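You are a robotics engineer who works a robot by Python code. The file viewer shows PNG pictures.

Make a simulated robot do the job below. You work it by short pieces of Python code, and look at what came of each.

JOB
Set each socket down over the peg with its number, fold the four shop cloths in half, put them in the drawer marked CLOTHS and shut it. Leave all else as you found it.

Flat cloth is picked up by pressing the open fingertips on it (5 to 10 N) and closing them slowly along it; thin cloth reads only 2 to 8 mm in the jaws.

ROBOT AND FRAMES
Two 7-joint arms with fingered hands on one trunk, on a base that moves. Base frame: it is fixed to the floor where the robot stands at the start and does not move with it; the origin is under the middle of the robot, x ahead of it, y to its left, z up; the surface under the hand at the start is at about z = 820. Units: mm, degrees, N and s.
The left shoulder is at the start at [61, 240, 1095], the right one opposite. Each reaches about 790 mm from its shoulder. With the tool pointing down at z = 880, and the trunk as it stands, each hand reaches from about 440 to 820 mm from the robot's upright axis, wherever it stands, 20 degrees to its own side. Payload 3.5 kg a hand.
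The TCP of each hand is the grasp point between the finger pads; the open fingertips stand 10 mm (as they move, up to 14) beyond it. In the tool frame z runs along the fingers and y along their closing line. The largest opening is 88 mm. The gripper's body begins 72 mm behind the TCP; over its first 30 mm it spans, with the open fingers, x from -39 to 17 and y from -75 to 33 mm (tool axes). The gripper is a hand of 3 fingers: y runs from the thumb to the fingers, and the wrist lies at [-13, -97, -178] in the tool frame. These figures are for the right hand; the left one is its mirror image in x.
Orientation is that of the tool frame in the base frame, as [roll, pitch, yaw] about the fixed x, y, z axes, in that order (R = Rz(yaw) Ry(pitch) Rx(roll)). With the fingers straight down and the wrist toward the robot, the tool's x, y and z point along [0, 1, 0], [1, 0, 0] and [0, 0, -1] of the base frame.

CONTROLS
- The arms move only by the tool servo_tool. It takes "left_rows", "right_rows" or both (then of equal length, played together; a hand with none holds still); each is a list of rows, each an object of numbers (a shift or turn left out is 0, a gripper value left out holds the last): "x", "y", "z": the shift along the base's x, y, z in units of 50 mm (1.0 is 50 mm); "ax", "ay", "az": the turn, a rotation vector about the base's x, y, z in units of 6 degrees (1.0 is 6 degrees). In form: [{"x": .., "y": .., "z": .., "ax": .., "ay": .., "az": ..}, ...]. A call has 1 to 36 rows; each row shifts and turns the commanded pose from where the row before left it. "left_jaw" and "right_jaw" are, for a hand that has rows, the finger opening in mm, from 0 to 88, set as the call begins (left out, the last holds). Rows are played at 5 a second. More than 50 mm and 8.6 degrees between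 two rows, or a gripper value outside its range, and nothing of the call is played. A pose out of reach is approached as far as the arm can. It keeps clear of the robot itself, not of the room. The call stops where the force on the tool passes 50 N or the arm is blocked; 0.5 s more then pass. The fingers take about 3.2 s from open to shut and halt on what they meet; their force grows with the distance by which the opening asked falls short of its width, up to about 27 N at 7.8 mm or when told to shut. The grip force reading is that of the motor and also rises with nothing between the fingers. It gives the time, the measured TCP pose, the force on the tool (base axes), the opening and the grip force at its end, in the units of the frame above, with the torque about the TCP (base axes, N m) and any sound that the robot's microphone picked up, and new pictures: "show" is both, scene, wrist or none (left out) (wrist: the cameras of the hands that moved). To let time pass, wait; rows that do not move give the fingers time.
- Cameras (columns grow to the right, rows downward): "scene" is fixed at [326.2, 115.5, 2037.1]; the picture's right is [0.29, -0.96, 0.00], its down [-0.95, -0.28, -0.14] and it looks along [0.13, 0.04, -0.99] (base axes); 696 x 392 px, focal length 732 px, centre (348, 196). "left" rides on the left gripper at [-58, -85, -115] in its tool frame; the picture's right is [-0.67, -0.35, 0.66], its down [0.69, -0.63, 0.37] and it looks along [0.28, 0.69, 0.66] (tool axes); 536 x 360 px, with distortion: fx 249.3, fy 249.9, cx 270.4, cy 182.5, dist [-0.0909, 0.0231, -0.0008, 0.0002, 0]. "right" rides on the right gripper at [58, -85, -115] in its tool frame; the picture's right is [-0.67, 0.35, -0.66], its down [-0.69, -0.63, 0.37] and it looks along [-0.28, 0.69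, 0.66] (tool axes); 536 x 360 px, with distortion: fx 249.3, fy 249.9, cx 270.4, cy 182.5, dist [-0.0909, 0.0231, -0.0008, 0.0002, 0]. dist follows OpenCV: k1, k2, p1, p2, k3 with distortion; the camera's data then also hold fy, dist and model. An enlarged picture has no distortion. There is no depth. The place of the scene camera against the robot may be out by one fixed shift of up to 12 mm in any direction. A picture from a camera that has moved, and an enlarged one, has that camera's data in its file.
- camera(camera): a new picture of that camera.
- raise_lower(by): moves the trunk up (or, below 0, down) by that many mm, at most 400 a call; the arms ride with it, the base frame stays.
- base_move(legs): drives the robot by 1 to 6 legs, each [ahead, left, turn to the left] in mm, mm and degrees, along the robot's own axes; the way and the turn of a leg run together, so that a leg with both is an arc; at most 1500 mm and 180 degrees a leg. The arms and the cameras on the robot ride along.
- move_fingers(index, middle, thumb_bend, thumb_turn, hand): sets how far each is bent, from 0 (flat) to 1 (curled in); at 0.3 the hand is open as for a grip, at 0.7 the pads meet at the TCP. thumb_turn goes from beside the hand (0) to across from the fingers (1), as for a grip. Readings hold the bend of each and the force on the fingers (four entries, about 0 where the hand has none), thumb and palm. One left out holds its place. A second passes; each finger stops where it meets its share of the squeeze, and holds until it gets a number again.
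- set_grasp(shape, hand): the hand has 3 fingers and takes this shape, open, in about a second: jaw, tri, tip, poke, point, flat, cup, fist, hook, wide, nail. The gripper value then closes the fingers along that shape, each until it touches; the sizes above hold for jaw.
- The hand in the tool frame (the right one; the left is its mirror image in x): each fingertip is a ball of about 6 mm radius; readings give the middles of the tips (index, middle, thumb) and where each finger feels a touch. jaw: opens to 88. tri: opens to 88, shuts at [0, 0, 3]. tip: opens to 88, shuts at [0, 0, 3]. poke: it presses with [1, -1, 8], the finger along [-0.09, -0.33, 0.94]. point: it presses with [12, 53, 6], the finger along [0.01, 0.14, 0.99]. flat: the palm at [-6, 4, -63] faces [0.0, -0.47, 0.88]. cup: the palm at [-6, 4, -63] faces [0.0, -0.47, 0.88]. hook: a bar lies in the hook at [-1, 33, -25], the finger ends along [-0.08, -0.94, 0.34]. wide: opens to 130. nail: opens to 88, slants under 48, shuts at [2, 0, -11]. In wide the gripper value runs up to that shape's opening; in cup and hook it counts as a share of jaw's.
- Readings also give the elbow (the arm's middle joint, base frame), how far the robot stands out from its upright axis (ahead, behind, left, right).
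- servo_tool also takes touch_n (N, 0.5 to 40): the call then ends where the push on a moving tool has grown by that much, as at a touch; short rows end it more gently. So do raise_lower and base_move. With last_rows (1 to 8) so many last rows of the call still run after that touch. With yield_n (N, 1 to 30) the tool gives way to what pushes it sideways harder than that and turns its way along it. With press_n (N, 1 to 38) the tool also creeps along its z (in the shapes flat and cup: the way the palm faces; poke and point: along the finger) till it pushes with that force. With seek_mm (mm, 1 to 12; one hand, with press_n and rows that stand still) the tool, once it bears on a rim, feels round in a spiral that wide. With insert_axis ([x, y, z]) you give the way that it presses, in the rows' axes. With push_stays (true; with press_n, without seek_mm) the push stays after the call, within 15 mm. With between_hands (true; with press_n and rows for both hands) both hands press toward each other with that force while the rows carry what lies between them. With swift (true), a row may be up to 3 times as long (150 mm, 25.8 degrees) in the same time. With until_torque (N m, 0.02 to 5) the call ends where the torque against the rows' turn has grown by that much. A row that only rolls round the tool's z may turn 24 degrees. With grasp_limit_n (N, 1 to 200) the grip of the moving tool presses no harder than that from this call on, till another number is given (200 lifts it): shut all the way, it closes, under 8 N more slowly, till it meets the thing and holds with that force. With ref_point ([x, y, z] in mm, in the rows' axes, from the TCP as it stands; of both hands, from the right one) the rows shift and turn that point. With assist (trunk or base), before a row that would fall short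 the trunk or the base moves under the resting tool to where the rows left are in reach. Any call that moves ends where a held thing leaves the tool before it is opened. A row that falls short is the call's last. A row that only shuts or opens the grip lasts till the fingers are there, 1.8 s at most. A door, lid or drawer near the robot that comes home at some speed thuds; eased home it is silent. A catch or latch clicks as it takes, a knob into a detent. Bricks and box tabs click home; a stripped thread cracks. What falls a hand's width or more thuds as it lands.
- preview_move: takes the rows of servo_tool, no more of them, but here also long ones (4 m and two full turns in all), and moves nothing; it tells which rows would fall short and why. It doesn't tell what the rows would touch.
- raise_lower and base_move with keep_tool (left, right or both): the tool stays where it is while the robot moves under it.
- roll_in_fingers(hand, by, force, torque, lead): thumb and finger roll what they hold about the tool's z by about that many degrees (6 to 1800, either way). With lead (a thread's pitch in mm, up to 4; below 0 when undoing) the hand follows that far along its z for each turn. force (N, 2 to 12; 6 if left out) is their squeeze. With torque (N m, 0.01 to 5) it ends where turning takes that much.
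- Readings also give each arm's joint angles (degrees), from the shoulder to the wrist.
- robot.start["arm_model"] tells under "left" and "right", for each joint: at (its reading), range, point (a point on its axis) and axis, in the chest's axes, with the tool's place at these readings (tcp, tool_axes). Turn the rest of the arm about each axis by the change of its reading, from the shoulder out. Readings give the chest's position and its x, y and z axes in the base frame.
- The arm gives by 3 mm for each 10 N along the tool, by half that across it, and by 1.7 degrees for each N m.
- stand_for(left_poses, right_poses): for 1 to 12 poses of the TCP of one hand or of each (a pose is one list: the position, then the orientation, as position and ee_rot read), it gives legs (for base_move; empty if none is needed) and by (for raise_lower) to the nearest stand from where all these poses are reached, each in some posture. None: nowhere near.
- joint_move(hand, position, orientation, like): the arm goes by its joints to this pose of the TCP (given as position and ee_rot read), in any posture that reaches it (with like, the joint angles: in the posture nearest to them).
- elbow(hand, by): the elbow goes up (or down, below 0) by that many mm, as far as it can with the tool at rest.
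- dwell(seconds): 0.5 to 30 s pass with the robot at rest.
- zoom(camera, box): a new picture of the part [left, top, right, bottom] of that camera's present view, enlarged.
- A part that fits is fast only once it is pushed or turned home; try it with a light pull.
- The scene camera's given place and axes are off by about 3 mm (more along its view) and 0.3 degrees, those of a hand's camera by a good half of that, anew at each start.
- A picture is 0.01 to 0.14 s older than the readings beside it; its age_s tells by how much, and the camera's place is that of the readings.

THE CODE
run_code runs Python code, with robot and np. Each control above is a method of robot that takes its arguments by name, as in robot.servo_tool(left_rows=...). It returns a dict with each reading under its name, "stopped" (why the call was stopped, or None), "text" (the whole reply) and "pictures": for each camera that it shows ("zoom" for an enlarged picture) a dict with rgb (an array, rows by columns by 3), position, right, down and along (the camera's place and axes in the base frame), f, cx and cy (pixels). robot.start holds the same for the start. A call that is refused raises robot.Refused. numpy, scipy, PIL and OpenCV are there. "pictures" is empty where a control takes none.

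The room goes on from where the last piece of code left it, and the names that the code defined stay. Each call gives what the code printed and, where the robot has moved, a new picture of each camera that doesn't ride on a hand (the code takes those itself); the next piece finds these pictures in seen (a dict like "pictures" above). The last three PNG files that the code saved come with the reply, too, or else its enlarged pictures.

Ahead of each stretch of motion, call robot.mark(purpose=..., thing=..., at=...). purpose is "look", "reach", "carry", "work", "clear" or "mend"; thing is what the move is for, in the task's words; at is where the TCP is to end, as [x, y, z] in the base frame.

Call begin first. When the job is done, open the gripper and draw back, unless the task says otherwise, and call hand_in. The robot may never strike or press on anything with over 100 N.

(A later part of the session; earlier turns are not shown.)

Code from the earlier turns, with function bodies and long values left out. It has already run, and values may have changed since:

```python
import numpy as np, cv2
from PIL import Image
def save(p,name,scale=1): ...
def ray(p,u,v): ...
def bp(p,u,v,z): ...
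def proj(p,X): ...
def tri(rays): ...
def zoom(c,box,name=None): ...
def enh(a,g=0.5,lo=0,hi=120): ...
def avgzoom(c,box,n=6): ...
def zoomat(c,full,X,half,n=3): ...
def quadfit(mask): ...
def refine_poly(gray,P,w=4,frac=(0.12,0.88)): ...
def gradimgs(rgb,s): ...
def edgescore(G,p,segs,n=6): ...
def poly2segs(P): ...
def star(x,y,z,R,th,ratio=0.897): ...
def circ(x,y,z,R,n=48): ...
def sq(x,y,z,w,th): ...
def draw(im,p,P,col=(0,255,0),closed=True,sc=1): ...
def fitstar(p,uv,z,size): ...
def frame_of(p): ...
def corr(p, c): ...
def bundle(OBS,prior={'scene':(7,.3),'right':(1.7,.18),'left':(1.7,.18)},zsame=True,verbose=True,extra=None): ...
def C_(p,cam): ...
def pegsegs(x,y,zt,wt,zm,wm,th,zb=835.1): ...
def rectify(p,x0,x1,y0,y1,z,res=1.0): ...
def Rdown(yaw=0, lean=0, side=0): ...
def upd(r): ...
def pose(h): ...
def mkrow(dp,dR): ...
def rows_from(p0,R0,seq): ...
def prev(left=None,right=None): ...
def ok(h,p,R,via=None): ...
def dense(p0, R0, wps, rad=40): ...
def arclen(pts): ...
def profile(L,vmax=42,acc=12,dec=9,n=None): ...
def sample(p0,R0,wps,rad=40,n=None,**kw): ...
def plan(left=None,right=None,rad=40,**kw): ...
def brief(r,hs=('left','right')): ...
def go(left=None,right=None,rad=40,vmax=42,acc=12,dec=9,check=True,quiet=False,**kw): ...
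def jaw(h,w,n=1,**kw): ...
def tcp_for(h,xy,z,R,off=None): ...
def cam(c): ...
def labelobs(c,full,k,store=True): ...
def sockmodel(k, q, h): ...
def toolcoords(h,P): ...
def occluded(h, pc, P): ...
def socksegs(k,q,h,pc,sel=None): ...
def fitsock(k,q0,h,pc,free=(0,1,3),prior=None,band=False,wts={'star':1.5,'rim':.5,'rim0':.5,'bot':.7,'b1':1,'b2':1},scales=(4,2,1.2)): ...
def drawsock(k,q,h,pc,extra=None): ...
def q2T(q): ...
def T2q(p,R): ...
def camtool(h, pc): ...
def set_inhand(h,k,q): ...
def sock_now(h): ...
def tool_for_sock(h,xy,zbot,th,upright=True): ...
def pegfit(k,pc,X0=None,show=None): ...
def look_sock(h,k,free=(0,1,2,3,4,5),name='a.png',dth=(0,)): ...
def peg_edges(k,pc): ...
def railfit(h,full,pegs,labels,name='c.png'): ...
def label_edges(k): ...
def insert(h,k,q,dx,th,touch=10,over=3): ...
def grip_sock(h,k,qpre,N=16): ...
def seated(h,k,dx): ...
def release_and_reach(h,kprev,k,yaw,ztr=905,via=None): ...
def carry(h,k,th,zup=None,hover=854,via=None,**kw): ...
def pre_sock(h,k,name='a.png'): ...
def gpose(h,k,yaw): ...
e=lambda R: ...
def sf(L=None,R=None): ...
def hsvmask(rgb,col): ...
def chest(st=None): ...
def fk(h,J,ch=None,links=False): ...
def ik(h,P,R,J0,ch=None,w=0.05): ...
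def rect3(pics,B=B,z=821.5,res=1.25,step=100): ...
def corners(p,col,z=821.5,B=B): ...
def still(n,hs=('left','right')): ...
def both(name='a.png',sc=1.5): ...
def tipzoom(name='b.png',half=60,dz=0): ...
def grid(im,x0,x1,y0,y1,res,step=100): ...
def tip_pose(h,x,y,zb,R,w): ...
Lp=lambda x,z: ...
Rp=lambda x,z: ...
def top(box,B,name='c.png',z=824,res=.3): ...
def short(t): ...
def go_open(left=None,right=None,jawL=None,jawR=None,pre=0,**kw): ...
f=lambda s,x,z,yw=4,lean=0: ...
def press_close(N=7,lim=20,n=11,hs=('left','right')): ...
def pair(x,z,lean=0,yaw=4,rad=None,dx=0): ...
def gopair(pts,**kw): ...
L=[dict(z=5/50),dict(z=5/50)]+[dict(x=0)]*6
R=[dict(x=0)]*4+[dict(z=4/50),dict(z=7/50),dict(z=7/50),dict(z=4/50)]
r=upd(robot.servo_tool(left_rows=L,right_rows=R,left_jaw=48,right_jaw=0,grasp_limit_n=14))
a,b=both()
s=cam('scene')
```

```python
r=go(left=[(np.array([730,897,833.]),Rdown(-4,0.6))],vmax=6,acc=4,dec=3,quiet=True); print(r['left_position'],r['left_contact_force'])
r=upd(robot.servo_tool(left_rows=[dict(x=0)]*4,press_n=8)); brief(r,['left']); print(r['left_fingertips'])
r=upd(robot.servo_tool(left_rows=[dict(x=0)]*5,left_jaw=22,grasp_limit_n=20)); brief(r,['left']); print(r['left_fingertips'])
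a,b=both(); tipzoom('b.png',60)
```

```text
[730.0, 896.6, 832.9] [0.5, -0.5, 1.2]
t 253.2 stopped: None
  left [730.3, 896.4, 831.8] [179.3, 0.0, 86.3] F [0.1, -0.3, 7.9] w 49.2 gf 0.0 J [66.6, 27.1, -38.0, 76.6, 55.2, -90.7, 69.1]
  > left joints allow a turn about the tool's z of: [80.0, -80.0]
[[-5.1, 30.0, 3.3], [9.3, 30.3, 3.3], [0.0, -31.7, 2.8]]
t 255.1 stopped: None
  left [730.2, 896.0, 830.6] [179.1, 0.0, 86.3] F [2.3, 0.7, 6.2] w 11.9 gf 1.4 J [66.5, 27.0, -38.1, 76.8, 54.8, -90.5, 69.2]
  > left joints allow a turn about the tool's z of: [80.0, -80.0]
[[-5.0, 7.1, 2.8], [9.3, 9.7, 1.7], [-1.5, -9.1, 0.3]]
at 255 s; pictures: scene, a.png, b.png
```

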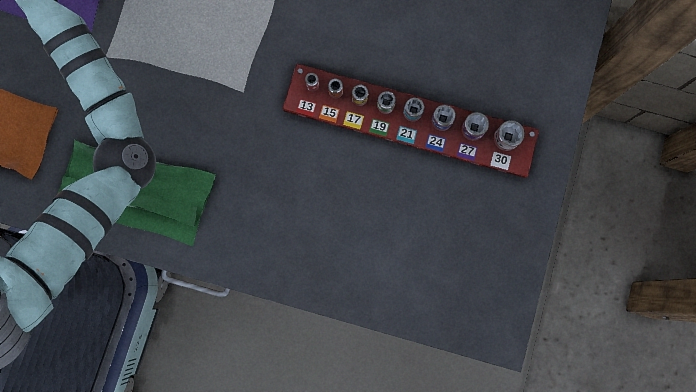

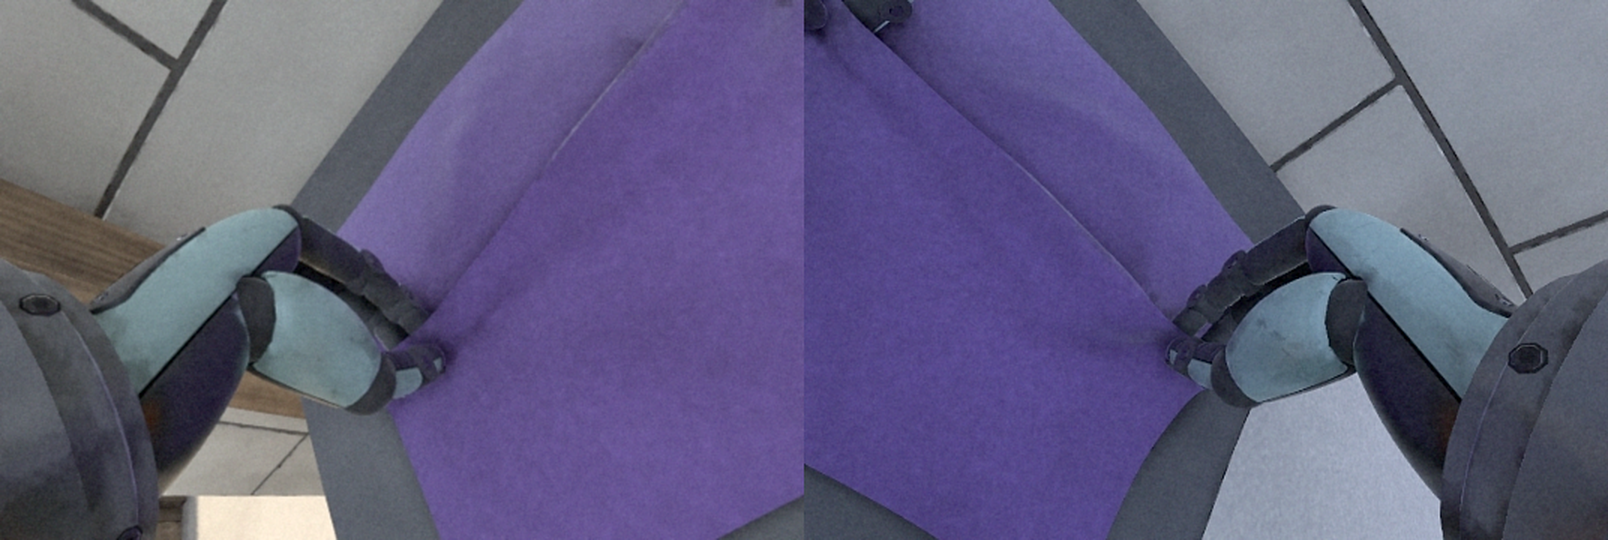

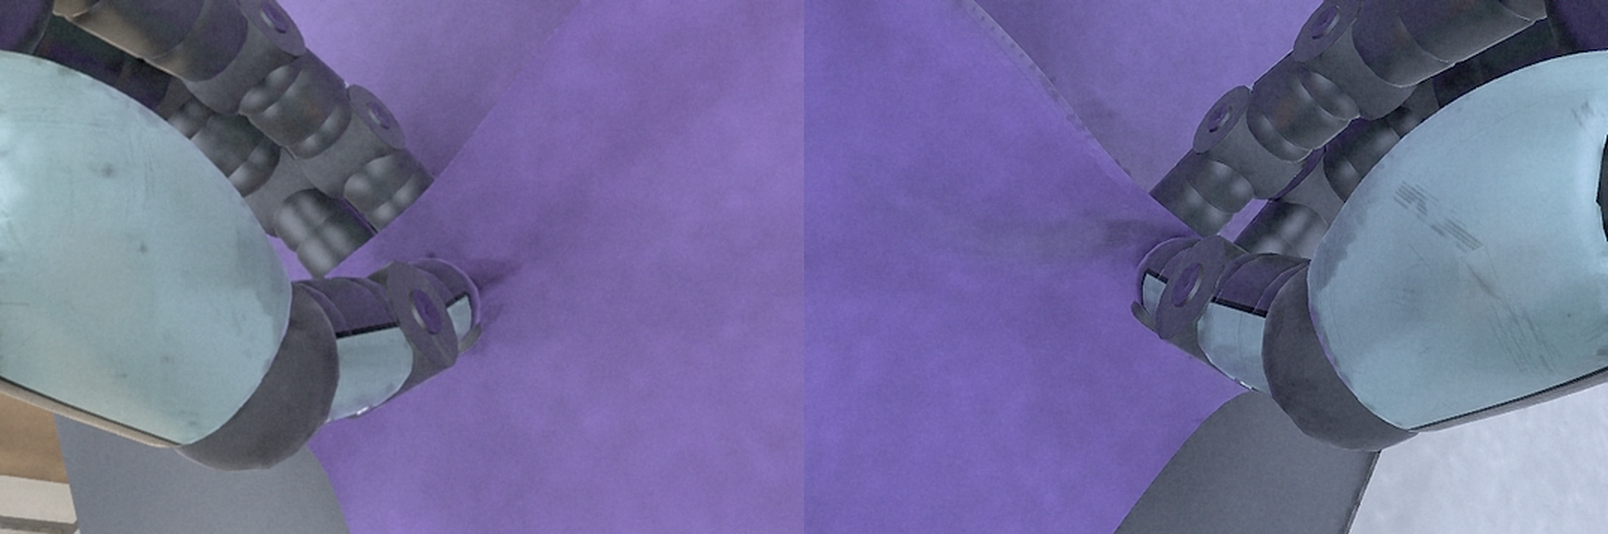

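```python
robot.mark(purpose='work',thing='purple shop cloth',at=[725,804,965])
L=[dict(x=0)]*4+[dict(z=4/50),dict(z=7/50),dict(z=7/50,y=-1/50),dict(z=5/50)]
r=upd(robot.servo_tool(left_rows=L,left_jaw=0,grasp_limit_n=14)); brief(r); print(r['left_fingertips'],r['right_fingertips'])
a,b=both()
```

```text
t 257.4 stopped: None
  left [730.0, 895.7, 851.3] [179.2, 0.0, 86.3] F [-1.6, -1.4, 0.1] w 2.0 gf 13.7 J [67.9, 27.5, -36.8, 78.2, 57.3, -94.3, 70.2]
  right [727.4, 712.5, 851.2] [179.3, 0.1, 94.0] F [-1.6, 1.0, 1.5] w 5.9 gf 13.7 J [68.4, 28.1, -38.4, 78.6, 58.3, -93.8, 70.8]
  > left joints allow a turn about the tool's z of: [80.0, -80.0]
[[-3.2, 4.6, 4.0], [8.6, 2.7, 2.7], [-0.5, -6.1, 0.7]] [[5.4, 6.7, 4.0], [-9.1, 6.8, 2.2], [1.2, -4.9, 1.4]]
at 257 s; pictures: scene, a.png
```

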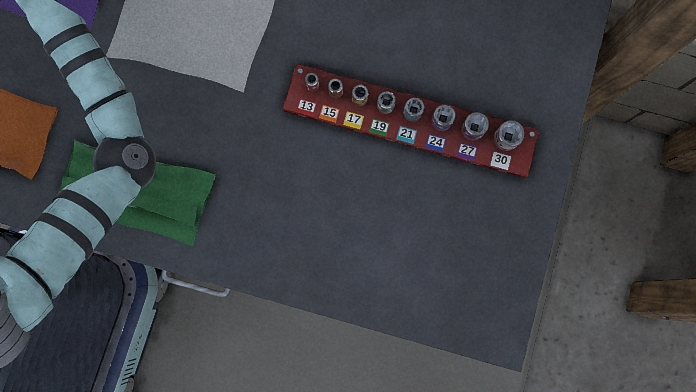

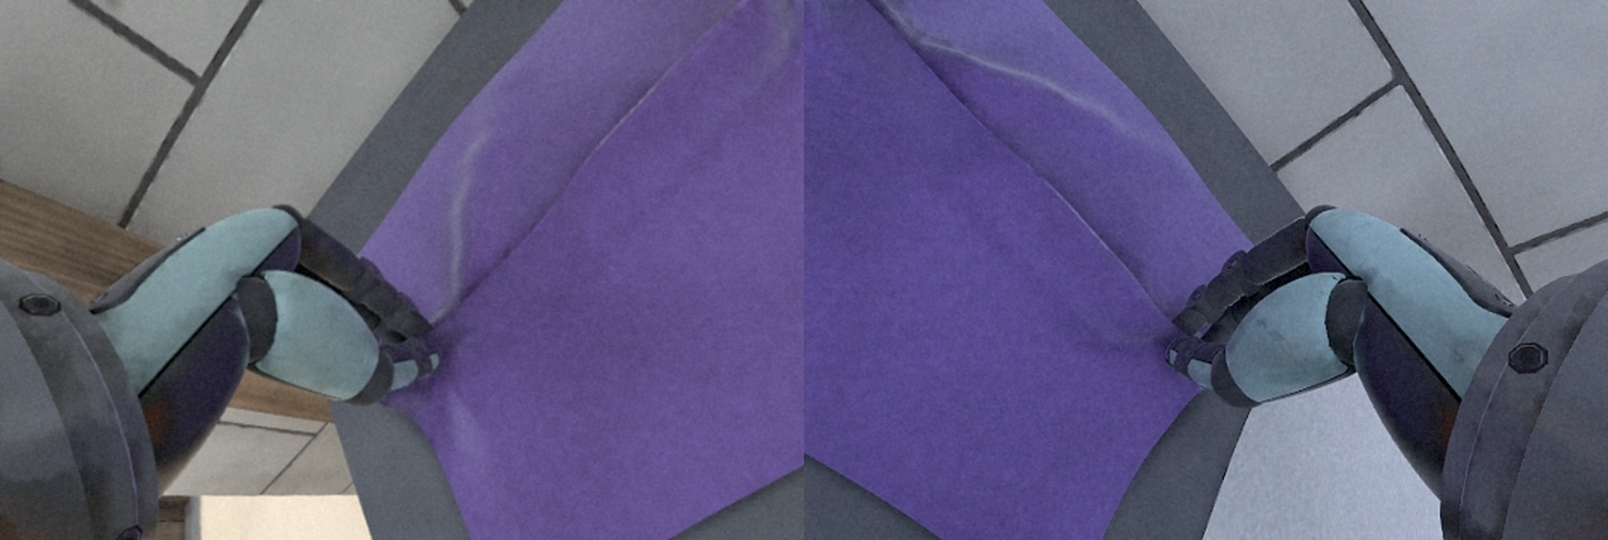

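```python
yl,yr=895,713
r=gopair([pair(728,935,0.6,dx=-1),pair(706,972,0,dx=0)],rad=25,vmax=18,acc=6,dec=5)
a,b=both()
zz=avgzoom('scene',[0,0,160,90],3); im1=enh(zz['rgb'],.7,0,200)
Image.fromarray(im1).resize((1392,784),Image.LANCZOS).save('b.png')
```

```text
t 259.8 stopped: None
  left [706.2, 895.0, 972.1] [-179.7, -0.1, 85.8] F [0.3, -0.8, -0.7] w 1.7 gf 14.0 J [76.9, 30.1, -30.5, 85.9, 75.5, -117.8, 80.6]
  right [706.3, 713.4, 970.6] [179.8, 0.1, 94.0] F [-0.6, 0.1, 0.1] w 5.9 gf 13.9 J [77.4, 30.9, -32.3, 86.0, 75.4, -115.9, 81.0]
  > left joints allow a turn about the tool's z of: [100.0, -60.0]
  > right joints allow a turn about the tool's z of: [60.0, -100.0]
at 261 s; pictures: scene, a.png, b.png
```

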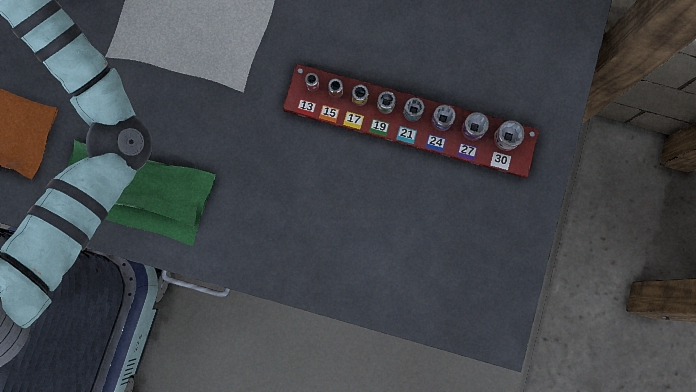

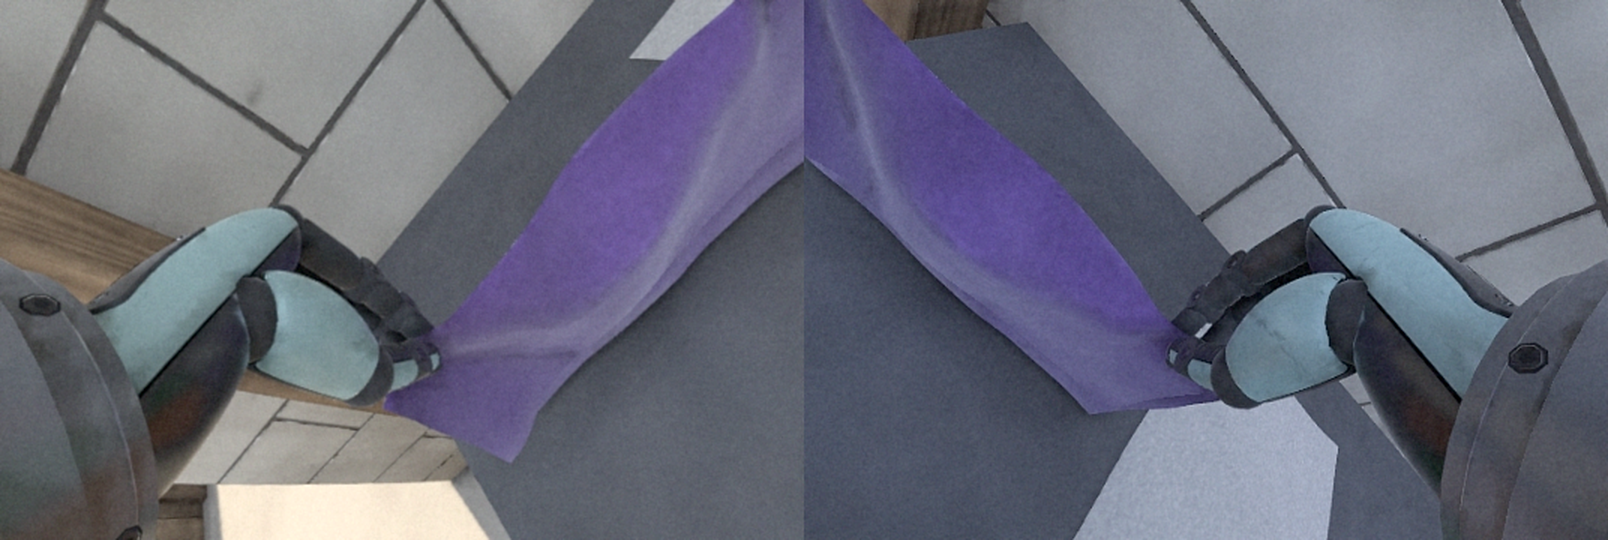

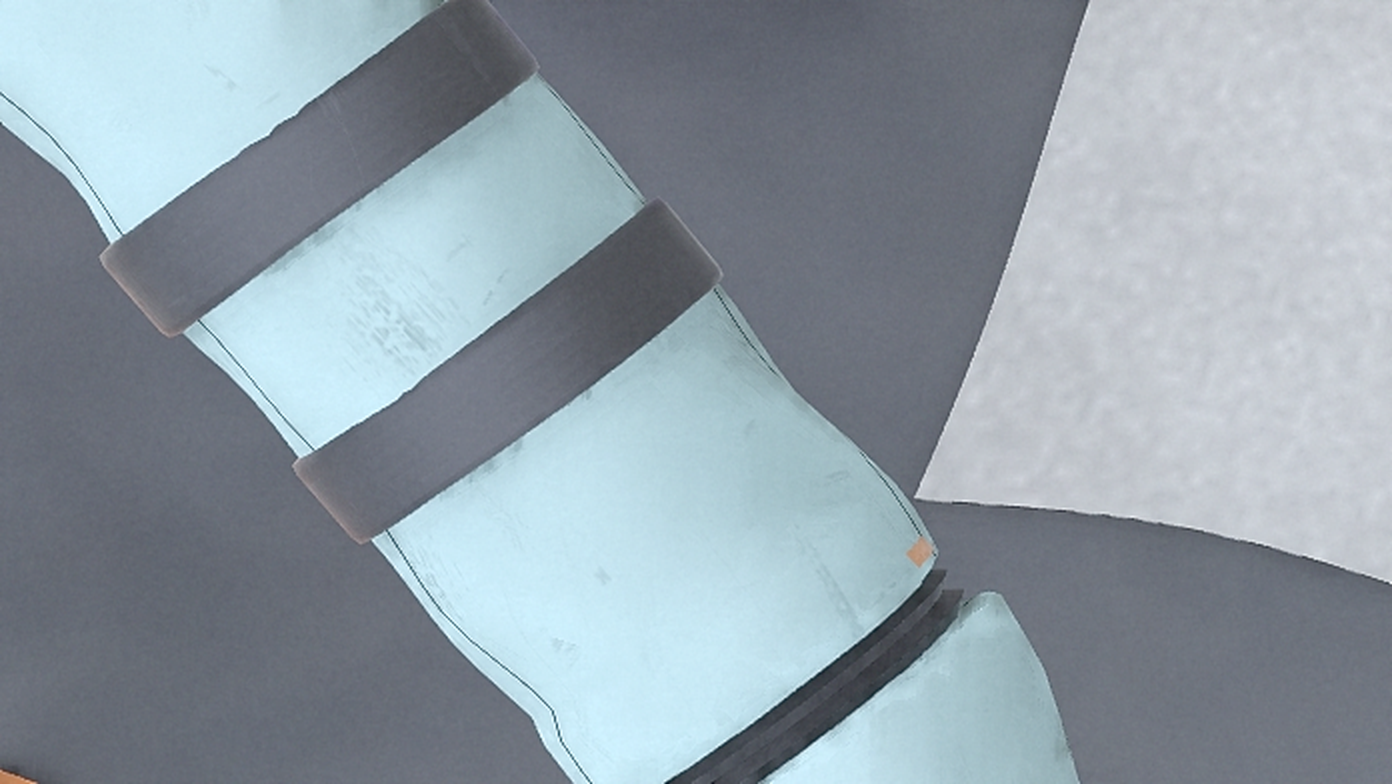

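```python
for p,(u,v),ys in((a,(512/1.5,462/1.5),(920,930,940)),(b,((1088-804)/1.5,413/1.5),(670,680,690))):
    o,d=ray(p,u,v); print([np.round(o+d*(y-o[1])/d[1]) for y in ys])
# stereo of the hanging near layer
ga=enh(a['rgb'],.7,0,200); gb=enh(b['rgb'],.7,0,200)
def rectx(p,x,B=(660,950,820,1000),res=.4):
    ys=np.arange(B[1],B[0],-res); zs=np.arange(B[3],B[2],-res)
    Y,Z=np.meshgrid(ys,zs); P=np.c_[np.full(Y.size,x),Y.ravel(),Z.ravel()]
    uv=np.array(proj(p,P)).reshape(*Y.shape,2).astype(np.float32)
    return cv2.remap(p['rgb'],uv[...,0],uv[...,1],cv2.INTER_LINEAR)
Image.fromarray(enh(np.hstack([rectx(a,690),rectx(b,690)]),.8,0,200)).save('c.png')
```

```text
[array([672., 920., 893.]), array([679., 930., 868.]), array([686., 940., 843.])]
[array([734., 670., 763.]), array([722., 680., 797.]), array([709., 690., 830.])]
at 261 s; pictures: c.png
```

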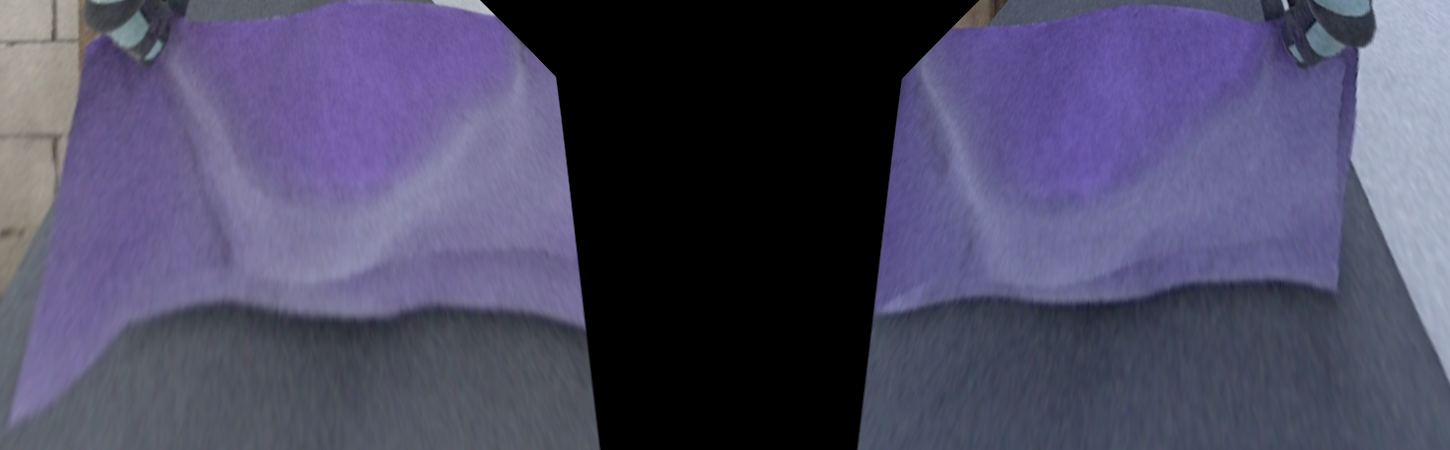

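```python
robot.mark(purpose='work',thing='purple shop cloth',at=[555,804,842])
pts=[pair(706,948,0),pair(640,916,3),pair(560,848,10),pair(555,842,12)]
r=gopair(pts,rad=14,vmax=16,acc=5,dec=4)
a,b=both()
zz=avgzoom('scene',[0,0,160,90],3); im1=enh(zz['rgb'],.7,0,200)
Image.fromarray(im1).resize((1392,784),Image.LANCZOS).save('b.png')
Image.fromarray(enh(rect3([a,b],B=(480,760,650,980),z=826,res=.6,step=50),.7,0,200)).save('c.png')
```

```text
t 264.7 stopped: None
  left [555.0, 894.8, 842.7] [168.0, 0.0, 86.0] F [1.1, -1.4, 1.3] w 1.7 gf 14.2 J [46.6, 36.2, -43.8, 127.4, 48.1, -115.8, 99.8]
  right [554.0, 713.4, 841.3] [168.3, -0.4, 94.0] F [-1.1, -0.4, 0.9] w 5.9 gf 13.9 J [47.3, 36.8, -44.7, 127.2, 48.4, -115.0, 100.5]
  > left joints allow a turn about the tool's z of: [310.0, -60.0]
  > right joints allow a turn about the tool's z of: [60.0, -310.0]
at 265 s; pictures: scene, a.png, b.png, c.png
```

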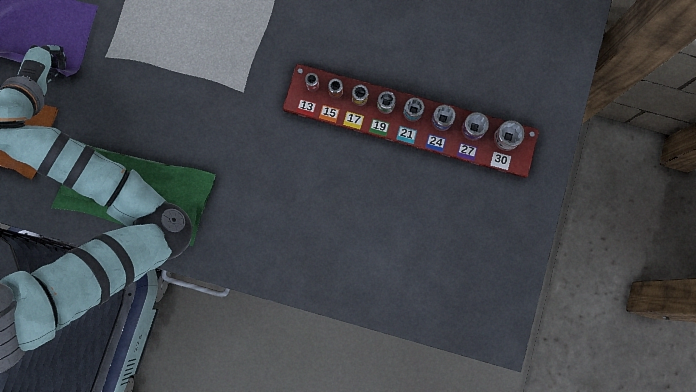

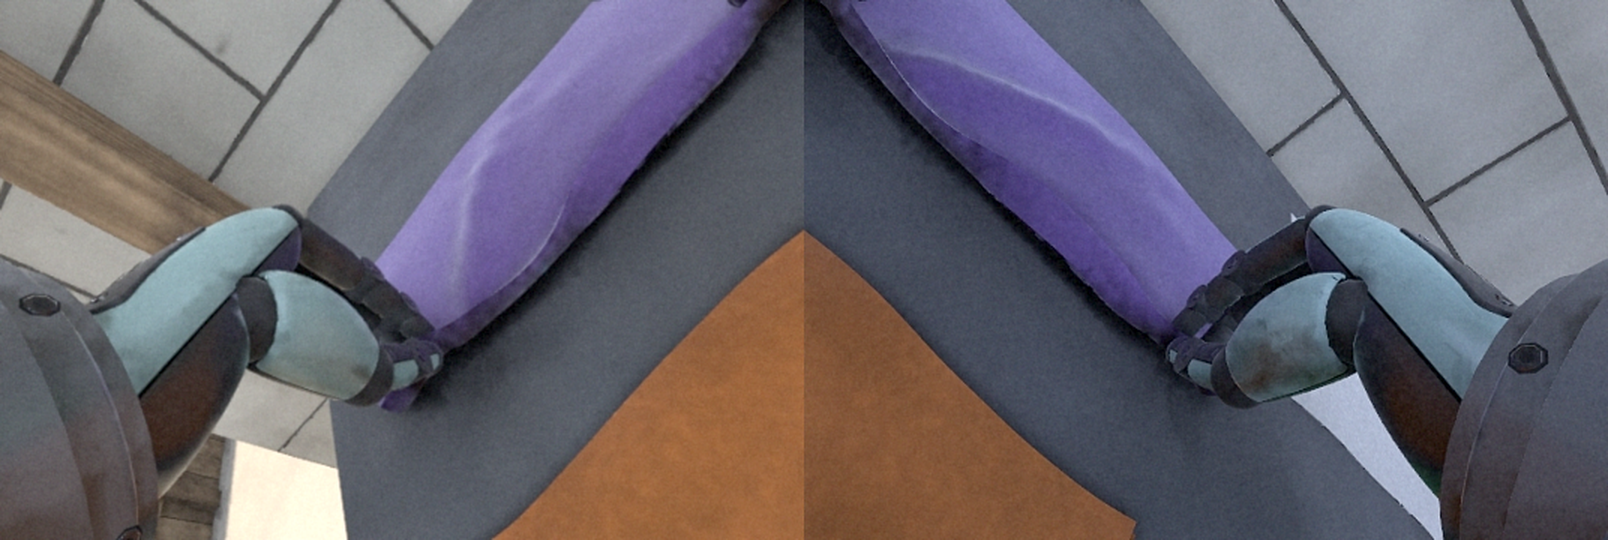

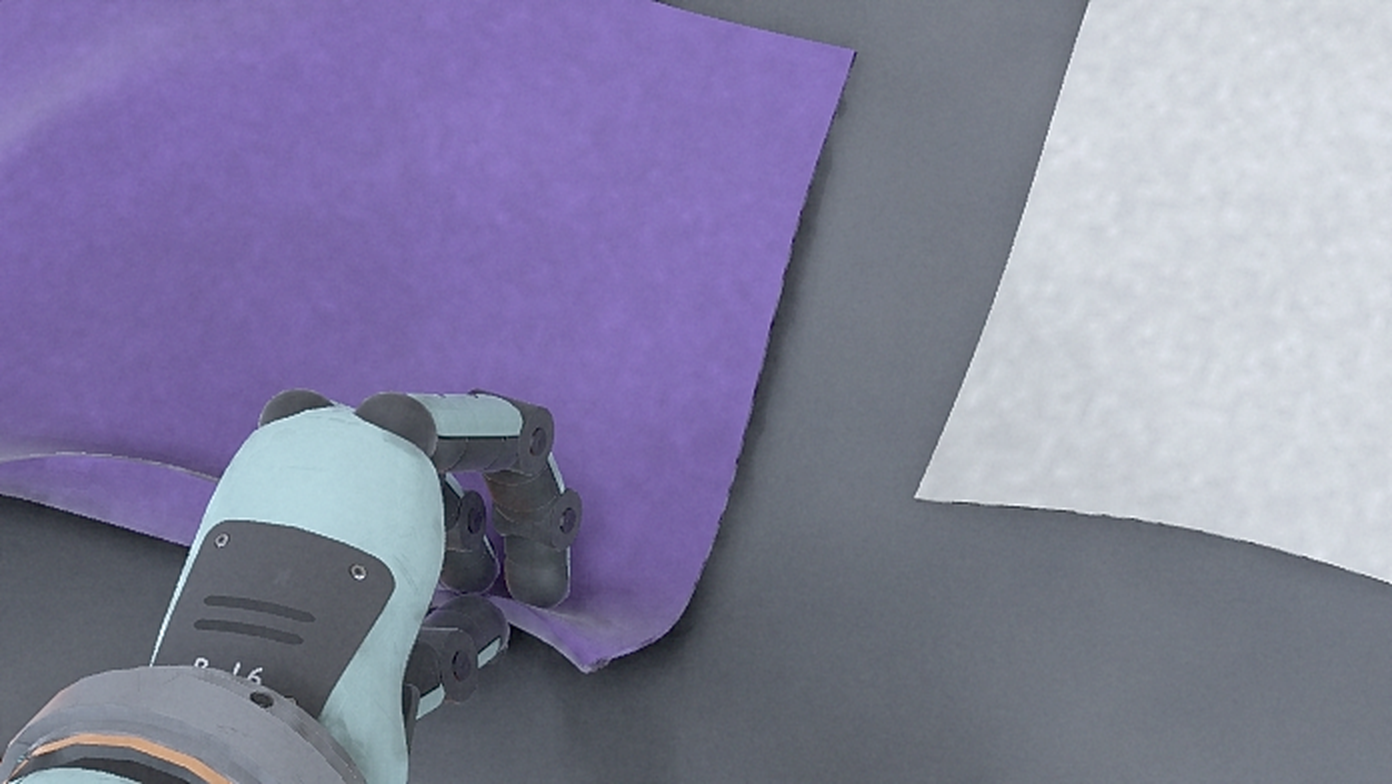

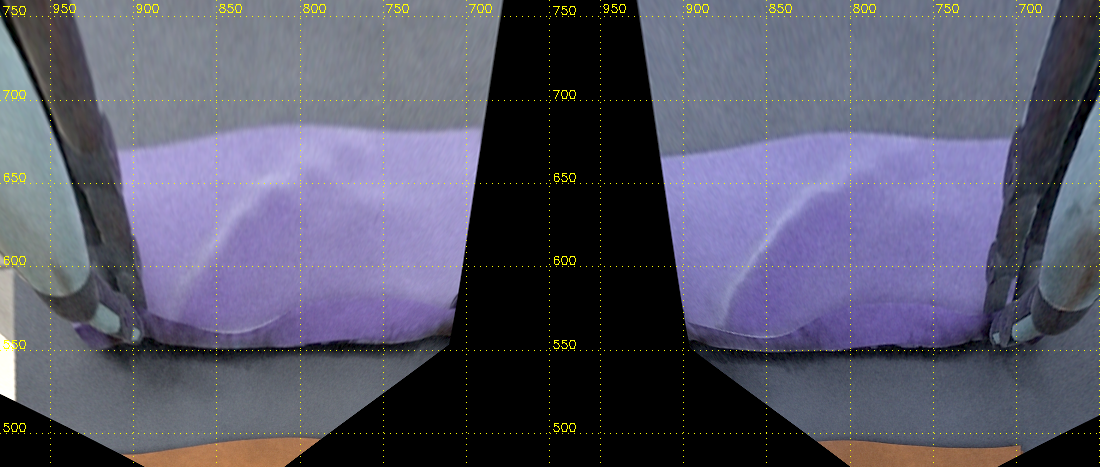

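```python
robot.mark(purpose='clear',thing='purple shop cloth',at=[610,804,915])
pts=[pair(555,846,12),pair(562,880,6),pair(615,915,0.6)]
r=go_open(left=[p[0] for p in pts],right=[p[1] for p in pts],jawL=48,jawR=48,pre=5,rad=20,vmax=16,acc=4,dec=6)
a,b=both()
zz=avgzoom('scene',[0,0,160,90],3); im1=enh(zz['rgb'],.7,0,200)
Image.fromarray(im1).resize((1392,784),Image.LANCZOS).save('b.png')
Image.fromarray(enh(rect3([a,b],B=(480,920,380,980),z=824,res=.8,step=50),.7,0,200)).save('c.png')
```

```text
t 268.9 stopped: None
  left [615.5, 895.6, 914.9] [179.1, 0.1, 85.8] F [-0.9, 0.3, 1.5] w 46.9 gf 0.1 J [61.9, 32.4, -32.0, 111.3, 76.3, -128.2, 97.0]
  right [615.4, 712.5, 914.6] [179.3, 0.3, 94.1] F [-1.9, 0.9, 1.2] w 47.5 gf 0.1 J [63.5, 33.9, -34.3, 110.9, 77.0, -126.7, 97.8]
  > left joints allow a turn about the tool's z of: [140.0, -40.0]
  > right joints allow a turn about the tool's z of: [40.0, -140.0]
at 269 s; pictures: scene, a.png, b.png, c.png
```

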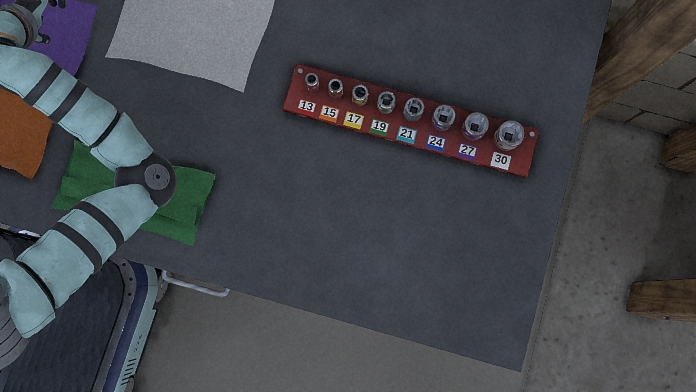

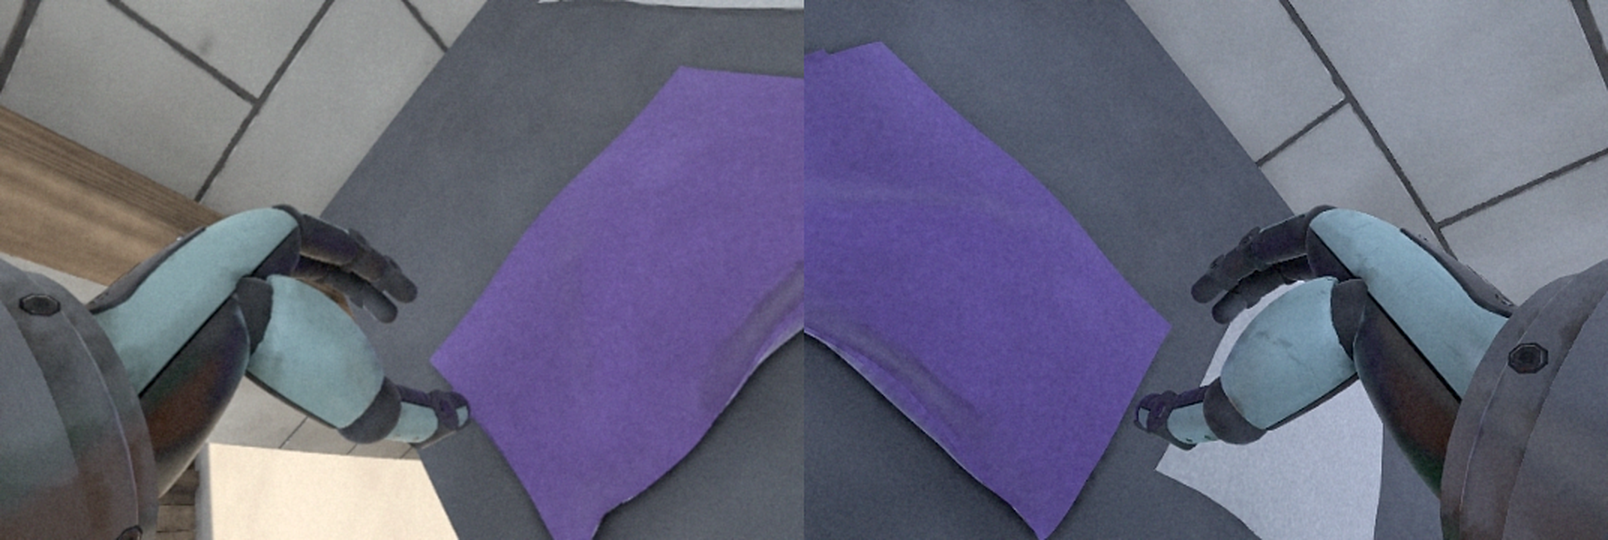

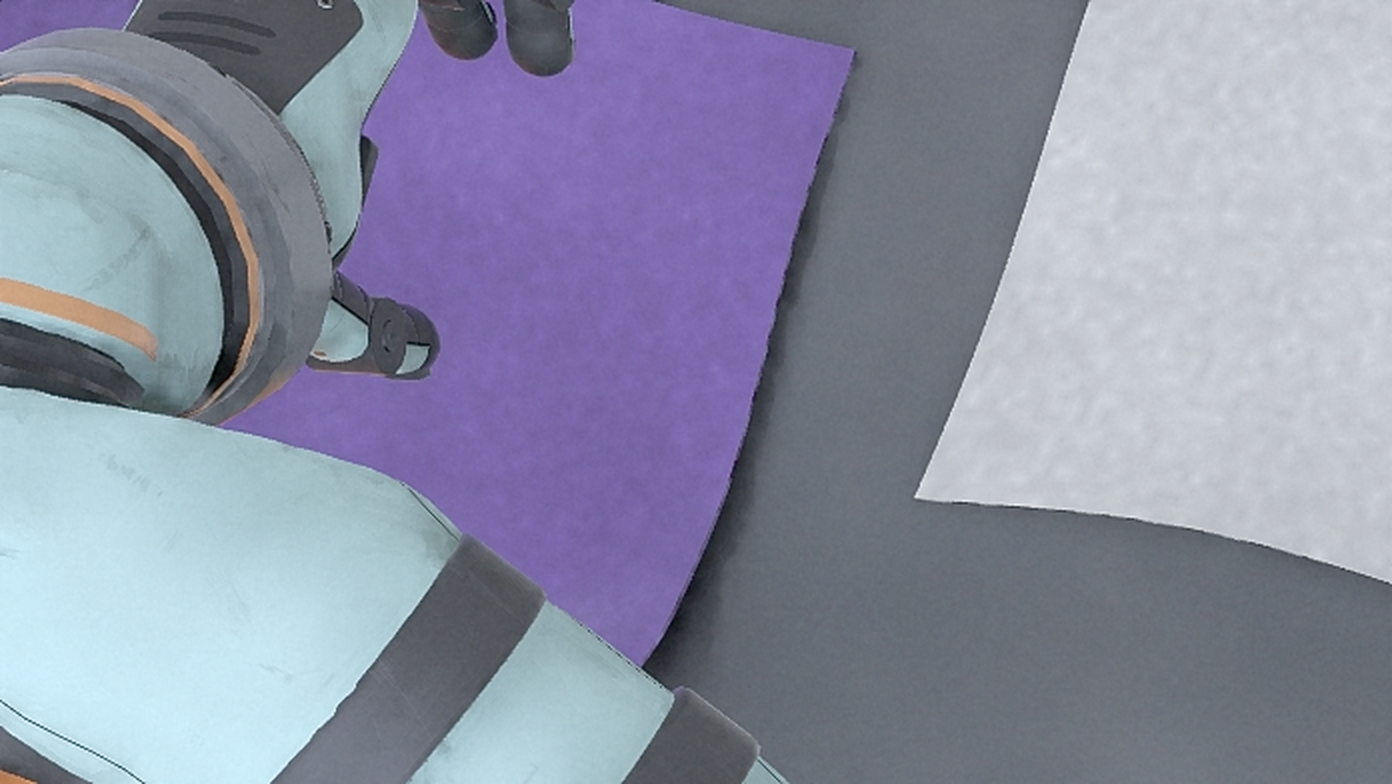

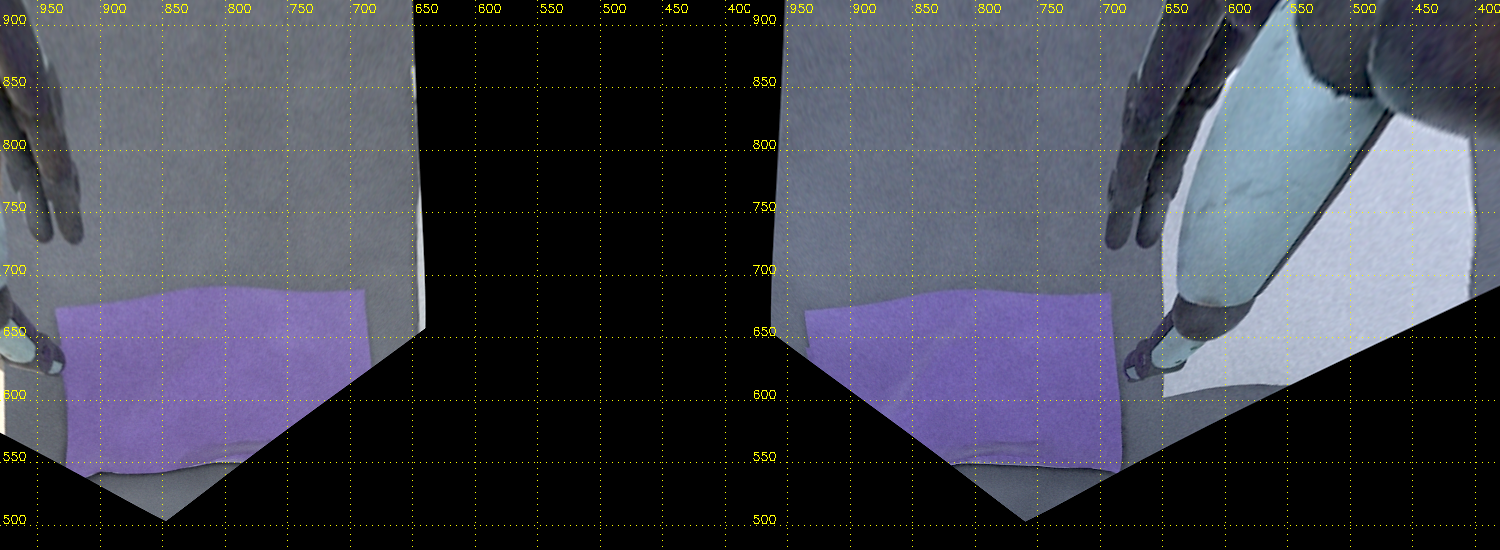

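```python
z1=zoomat('right',b,np.array([650,932,824.]),30,4); z2=zoomat('left',a,np.array([650,690,824.]),30,4)
Image.fromarray(enh(np.hstack([z1['rgb'][:340],z2['rgb'][:340]]),.6,20,180)).resize((1608,510),Image.LANCZOS).save('a.png')
zz=avgzoom('scene',[50,0,166,65],8)
Image.fromarray(enh(zz['rgb'][:,:330],.5,20,160)).resize((330*3,392*3),Image.BICUBIC).save('b.png')
Image.fromarray(enh(rect3([C_(z1,'right') if False else z1,],B=(560,720,880,980),z=824,res=.25,step=20),.6,20,180)).save('c.png')
```

```text
at 269 s; pictures: a.png, b.png, c.png
```

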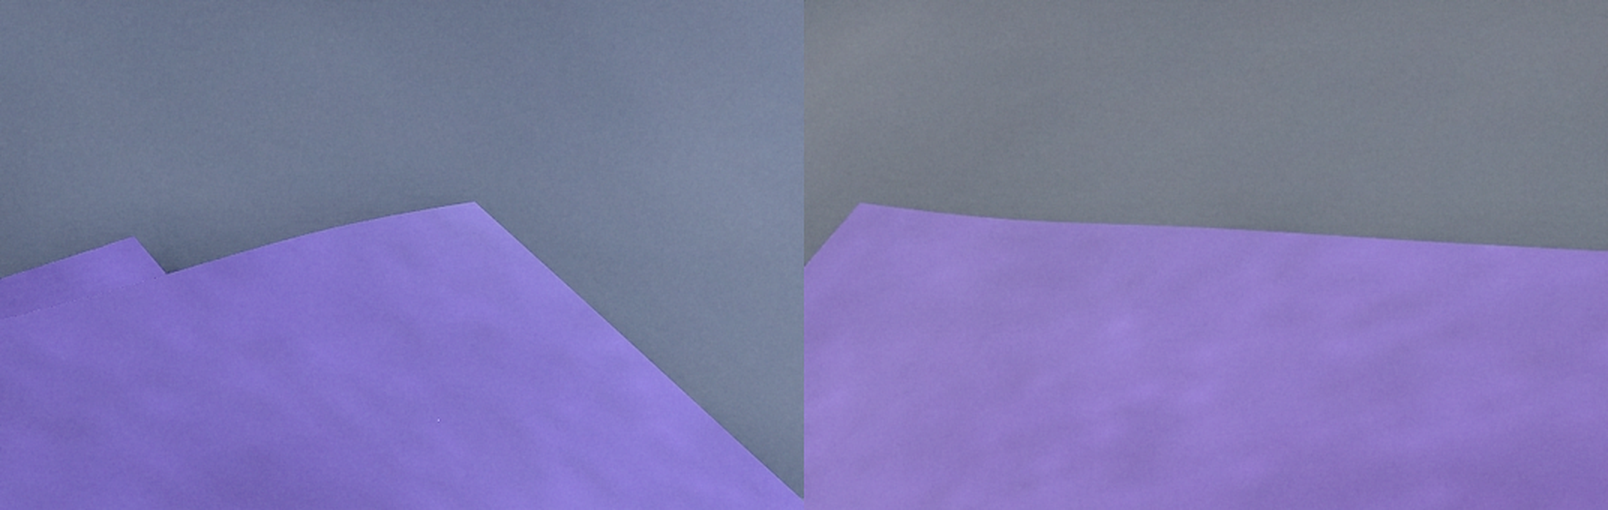

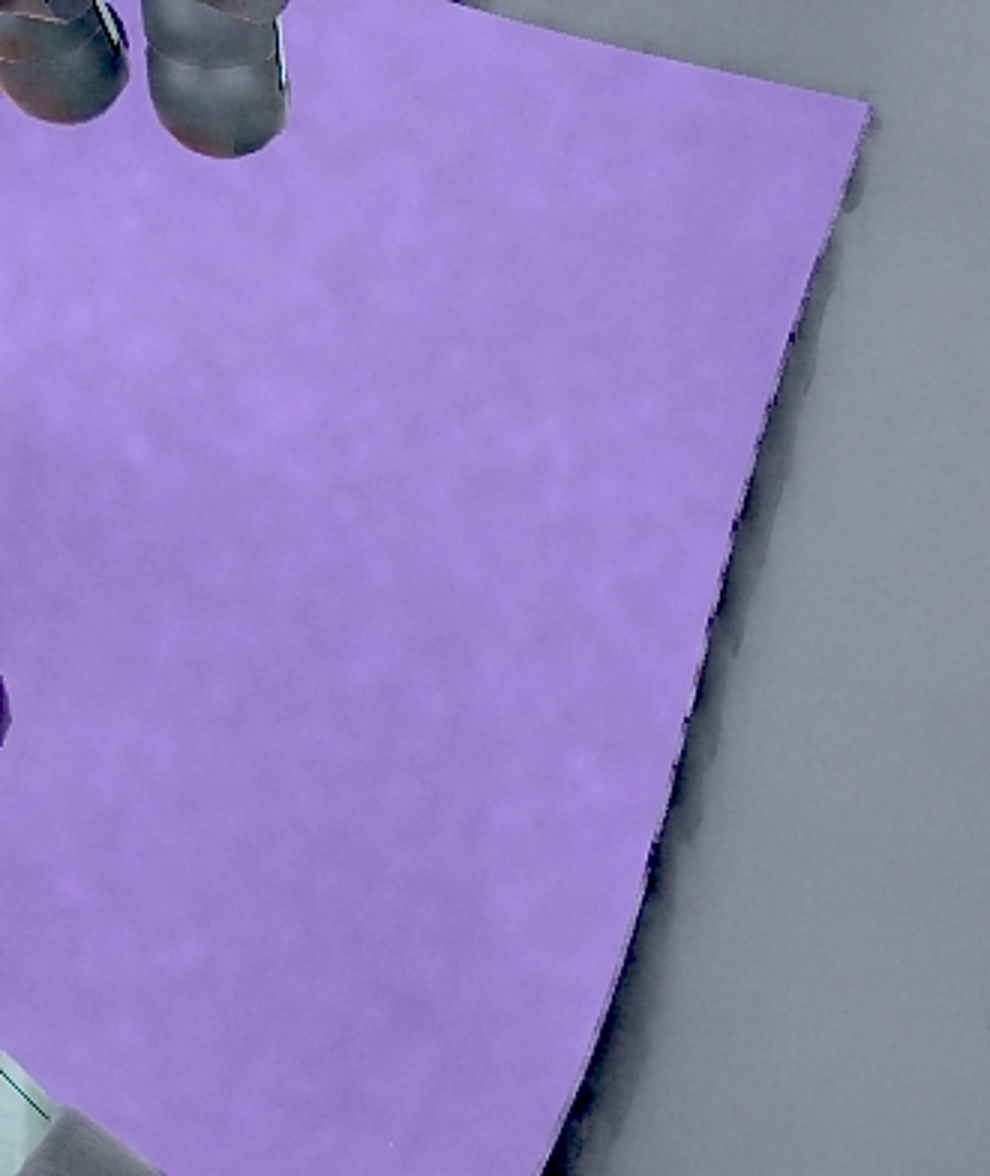

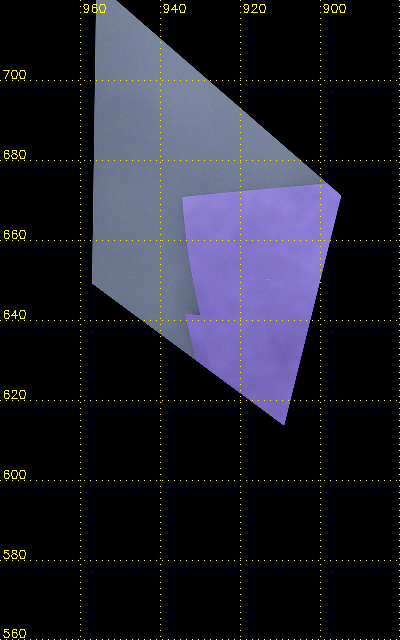

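```python
robot.mark(purpose='reach',thing='white shop cloth',at=[750,523,833])
r=upd(robot.base_move(legs=[[9,-281,0.1]])); print(r['robot x, y, heading'],r['stopped'],r['left_position'],r['right_position'])
a,b=both()
s=cam('scene')
Image.fromarray(enh(rect3([a,b],B=(560,920,360,720),z=822.5,res=.5,step=50),1,0,255)).save('c.png')
z1=zoomat('left',a,np.array([640,690,824.]),40,4)
Image.fromarray(enh(z1['rgb'],.6,20,200)).resize((z1['rgb'].shape[1]*2,z1['rgb'].shape[0]*2),Image.LANCZOS).save('b.png')
```

```text
[73.7, 523.1, -0.3] None [622.9, 615.4, 914.6] [623.0, 432.4, 914.9]
at 271 s; pictures: scene, a.png, c.png, b.png
```

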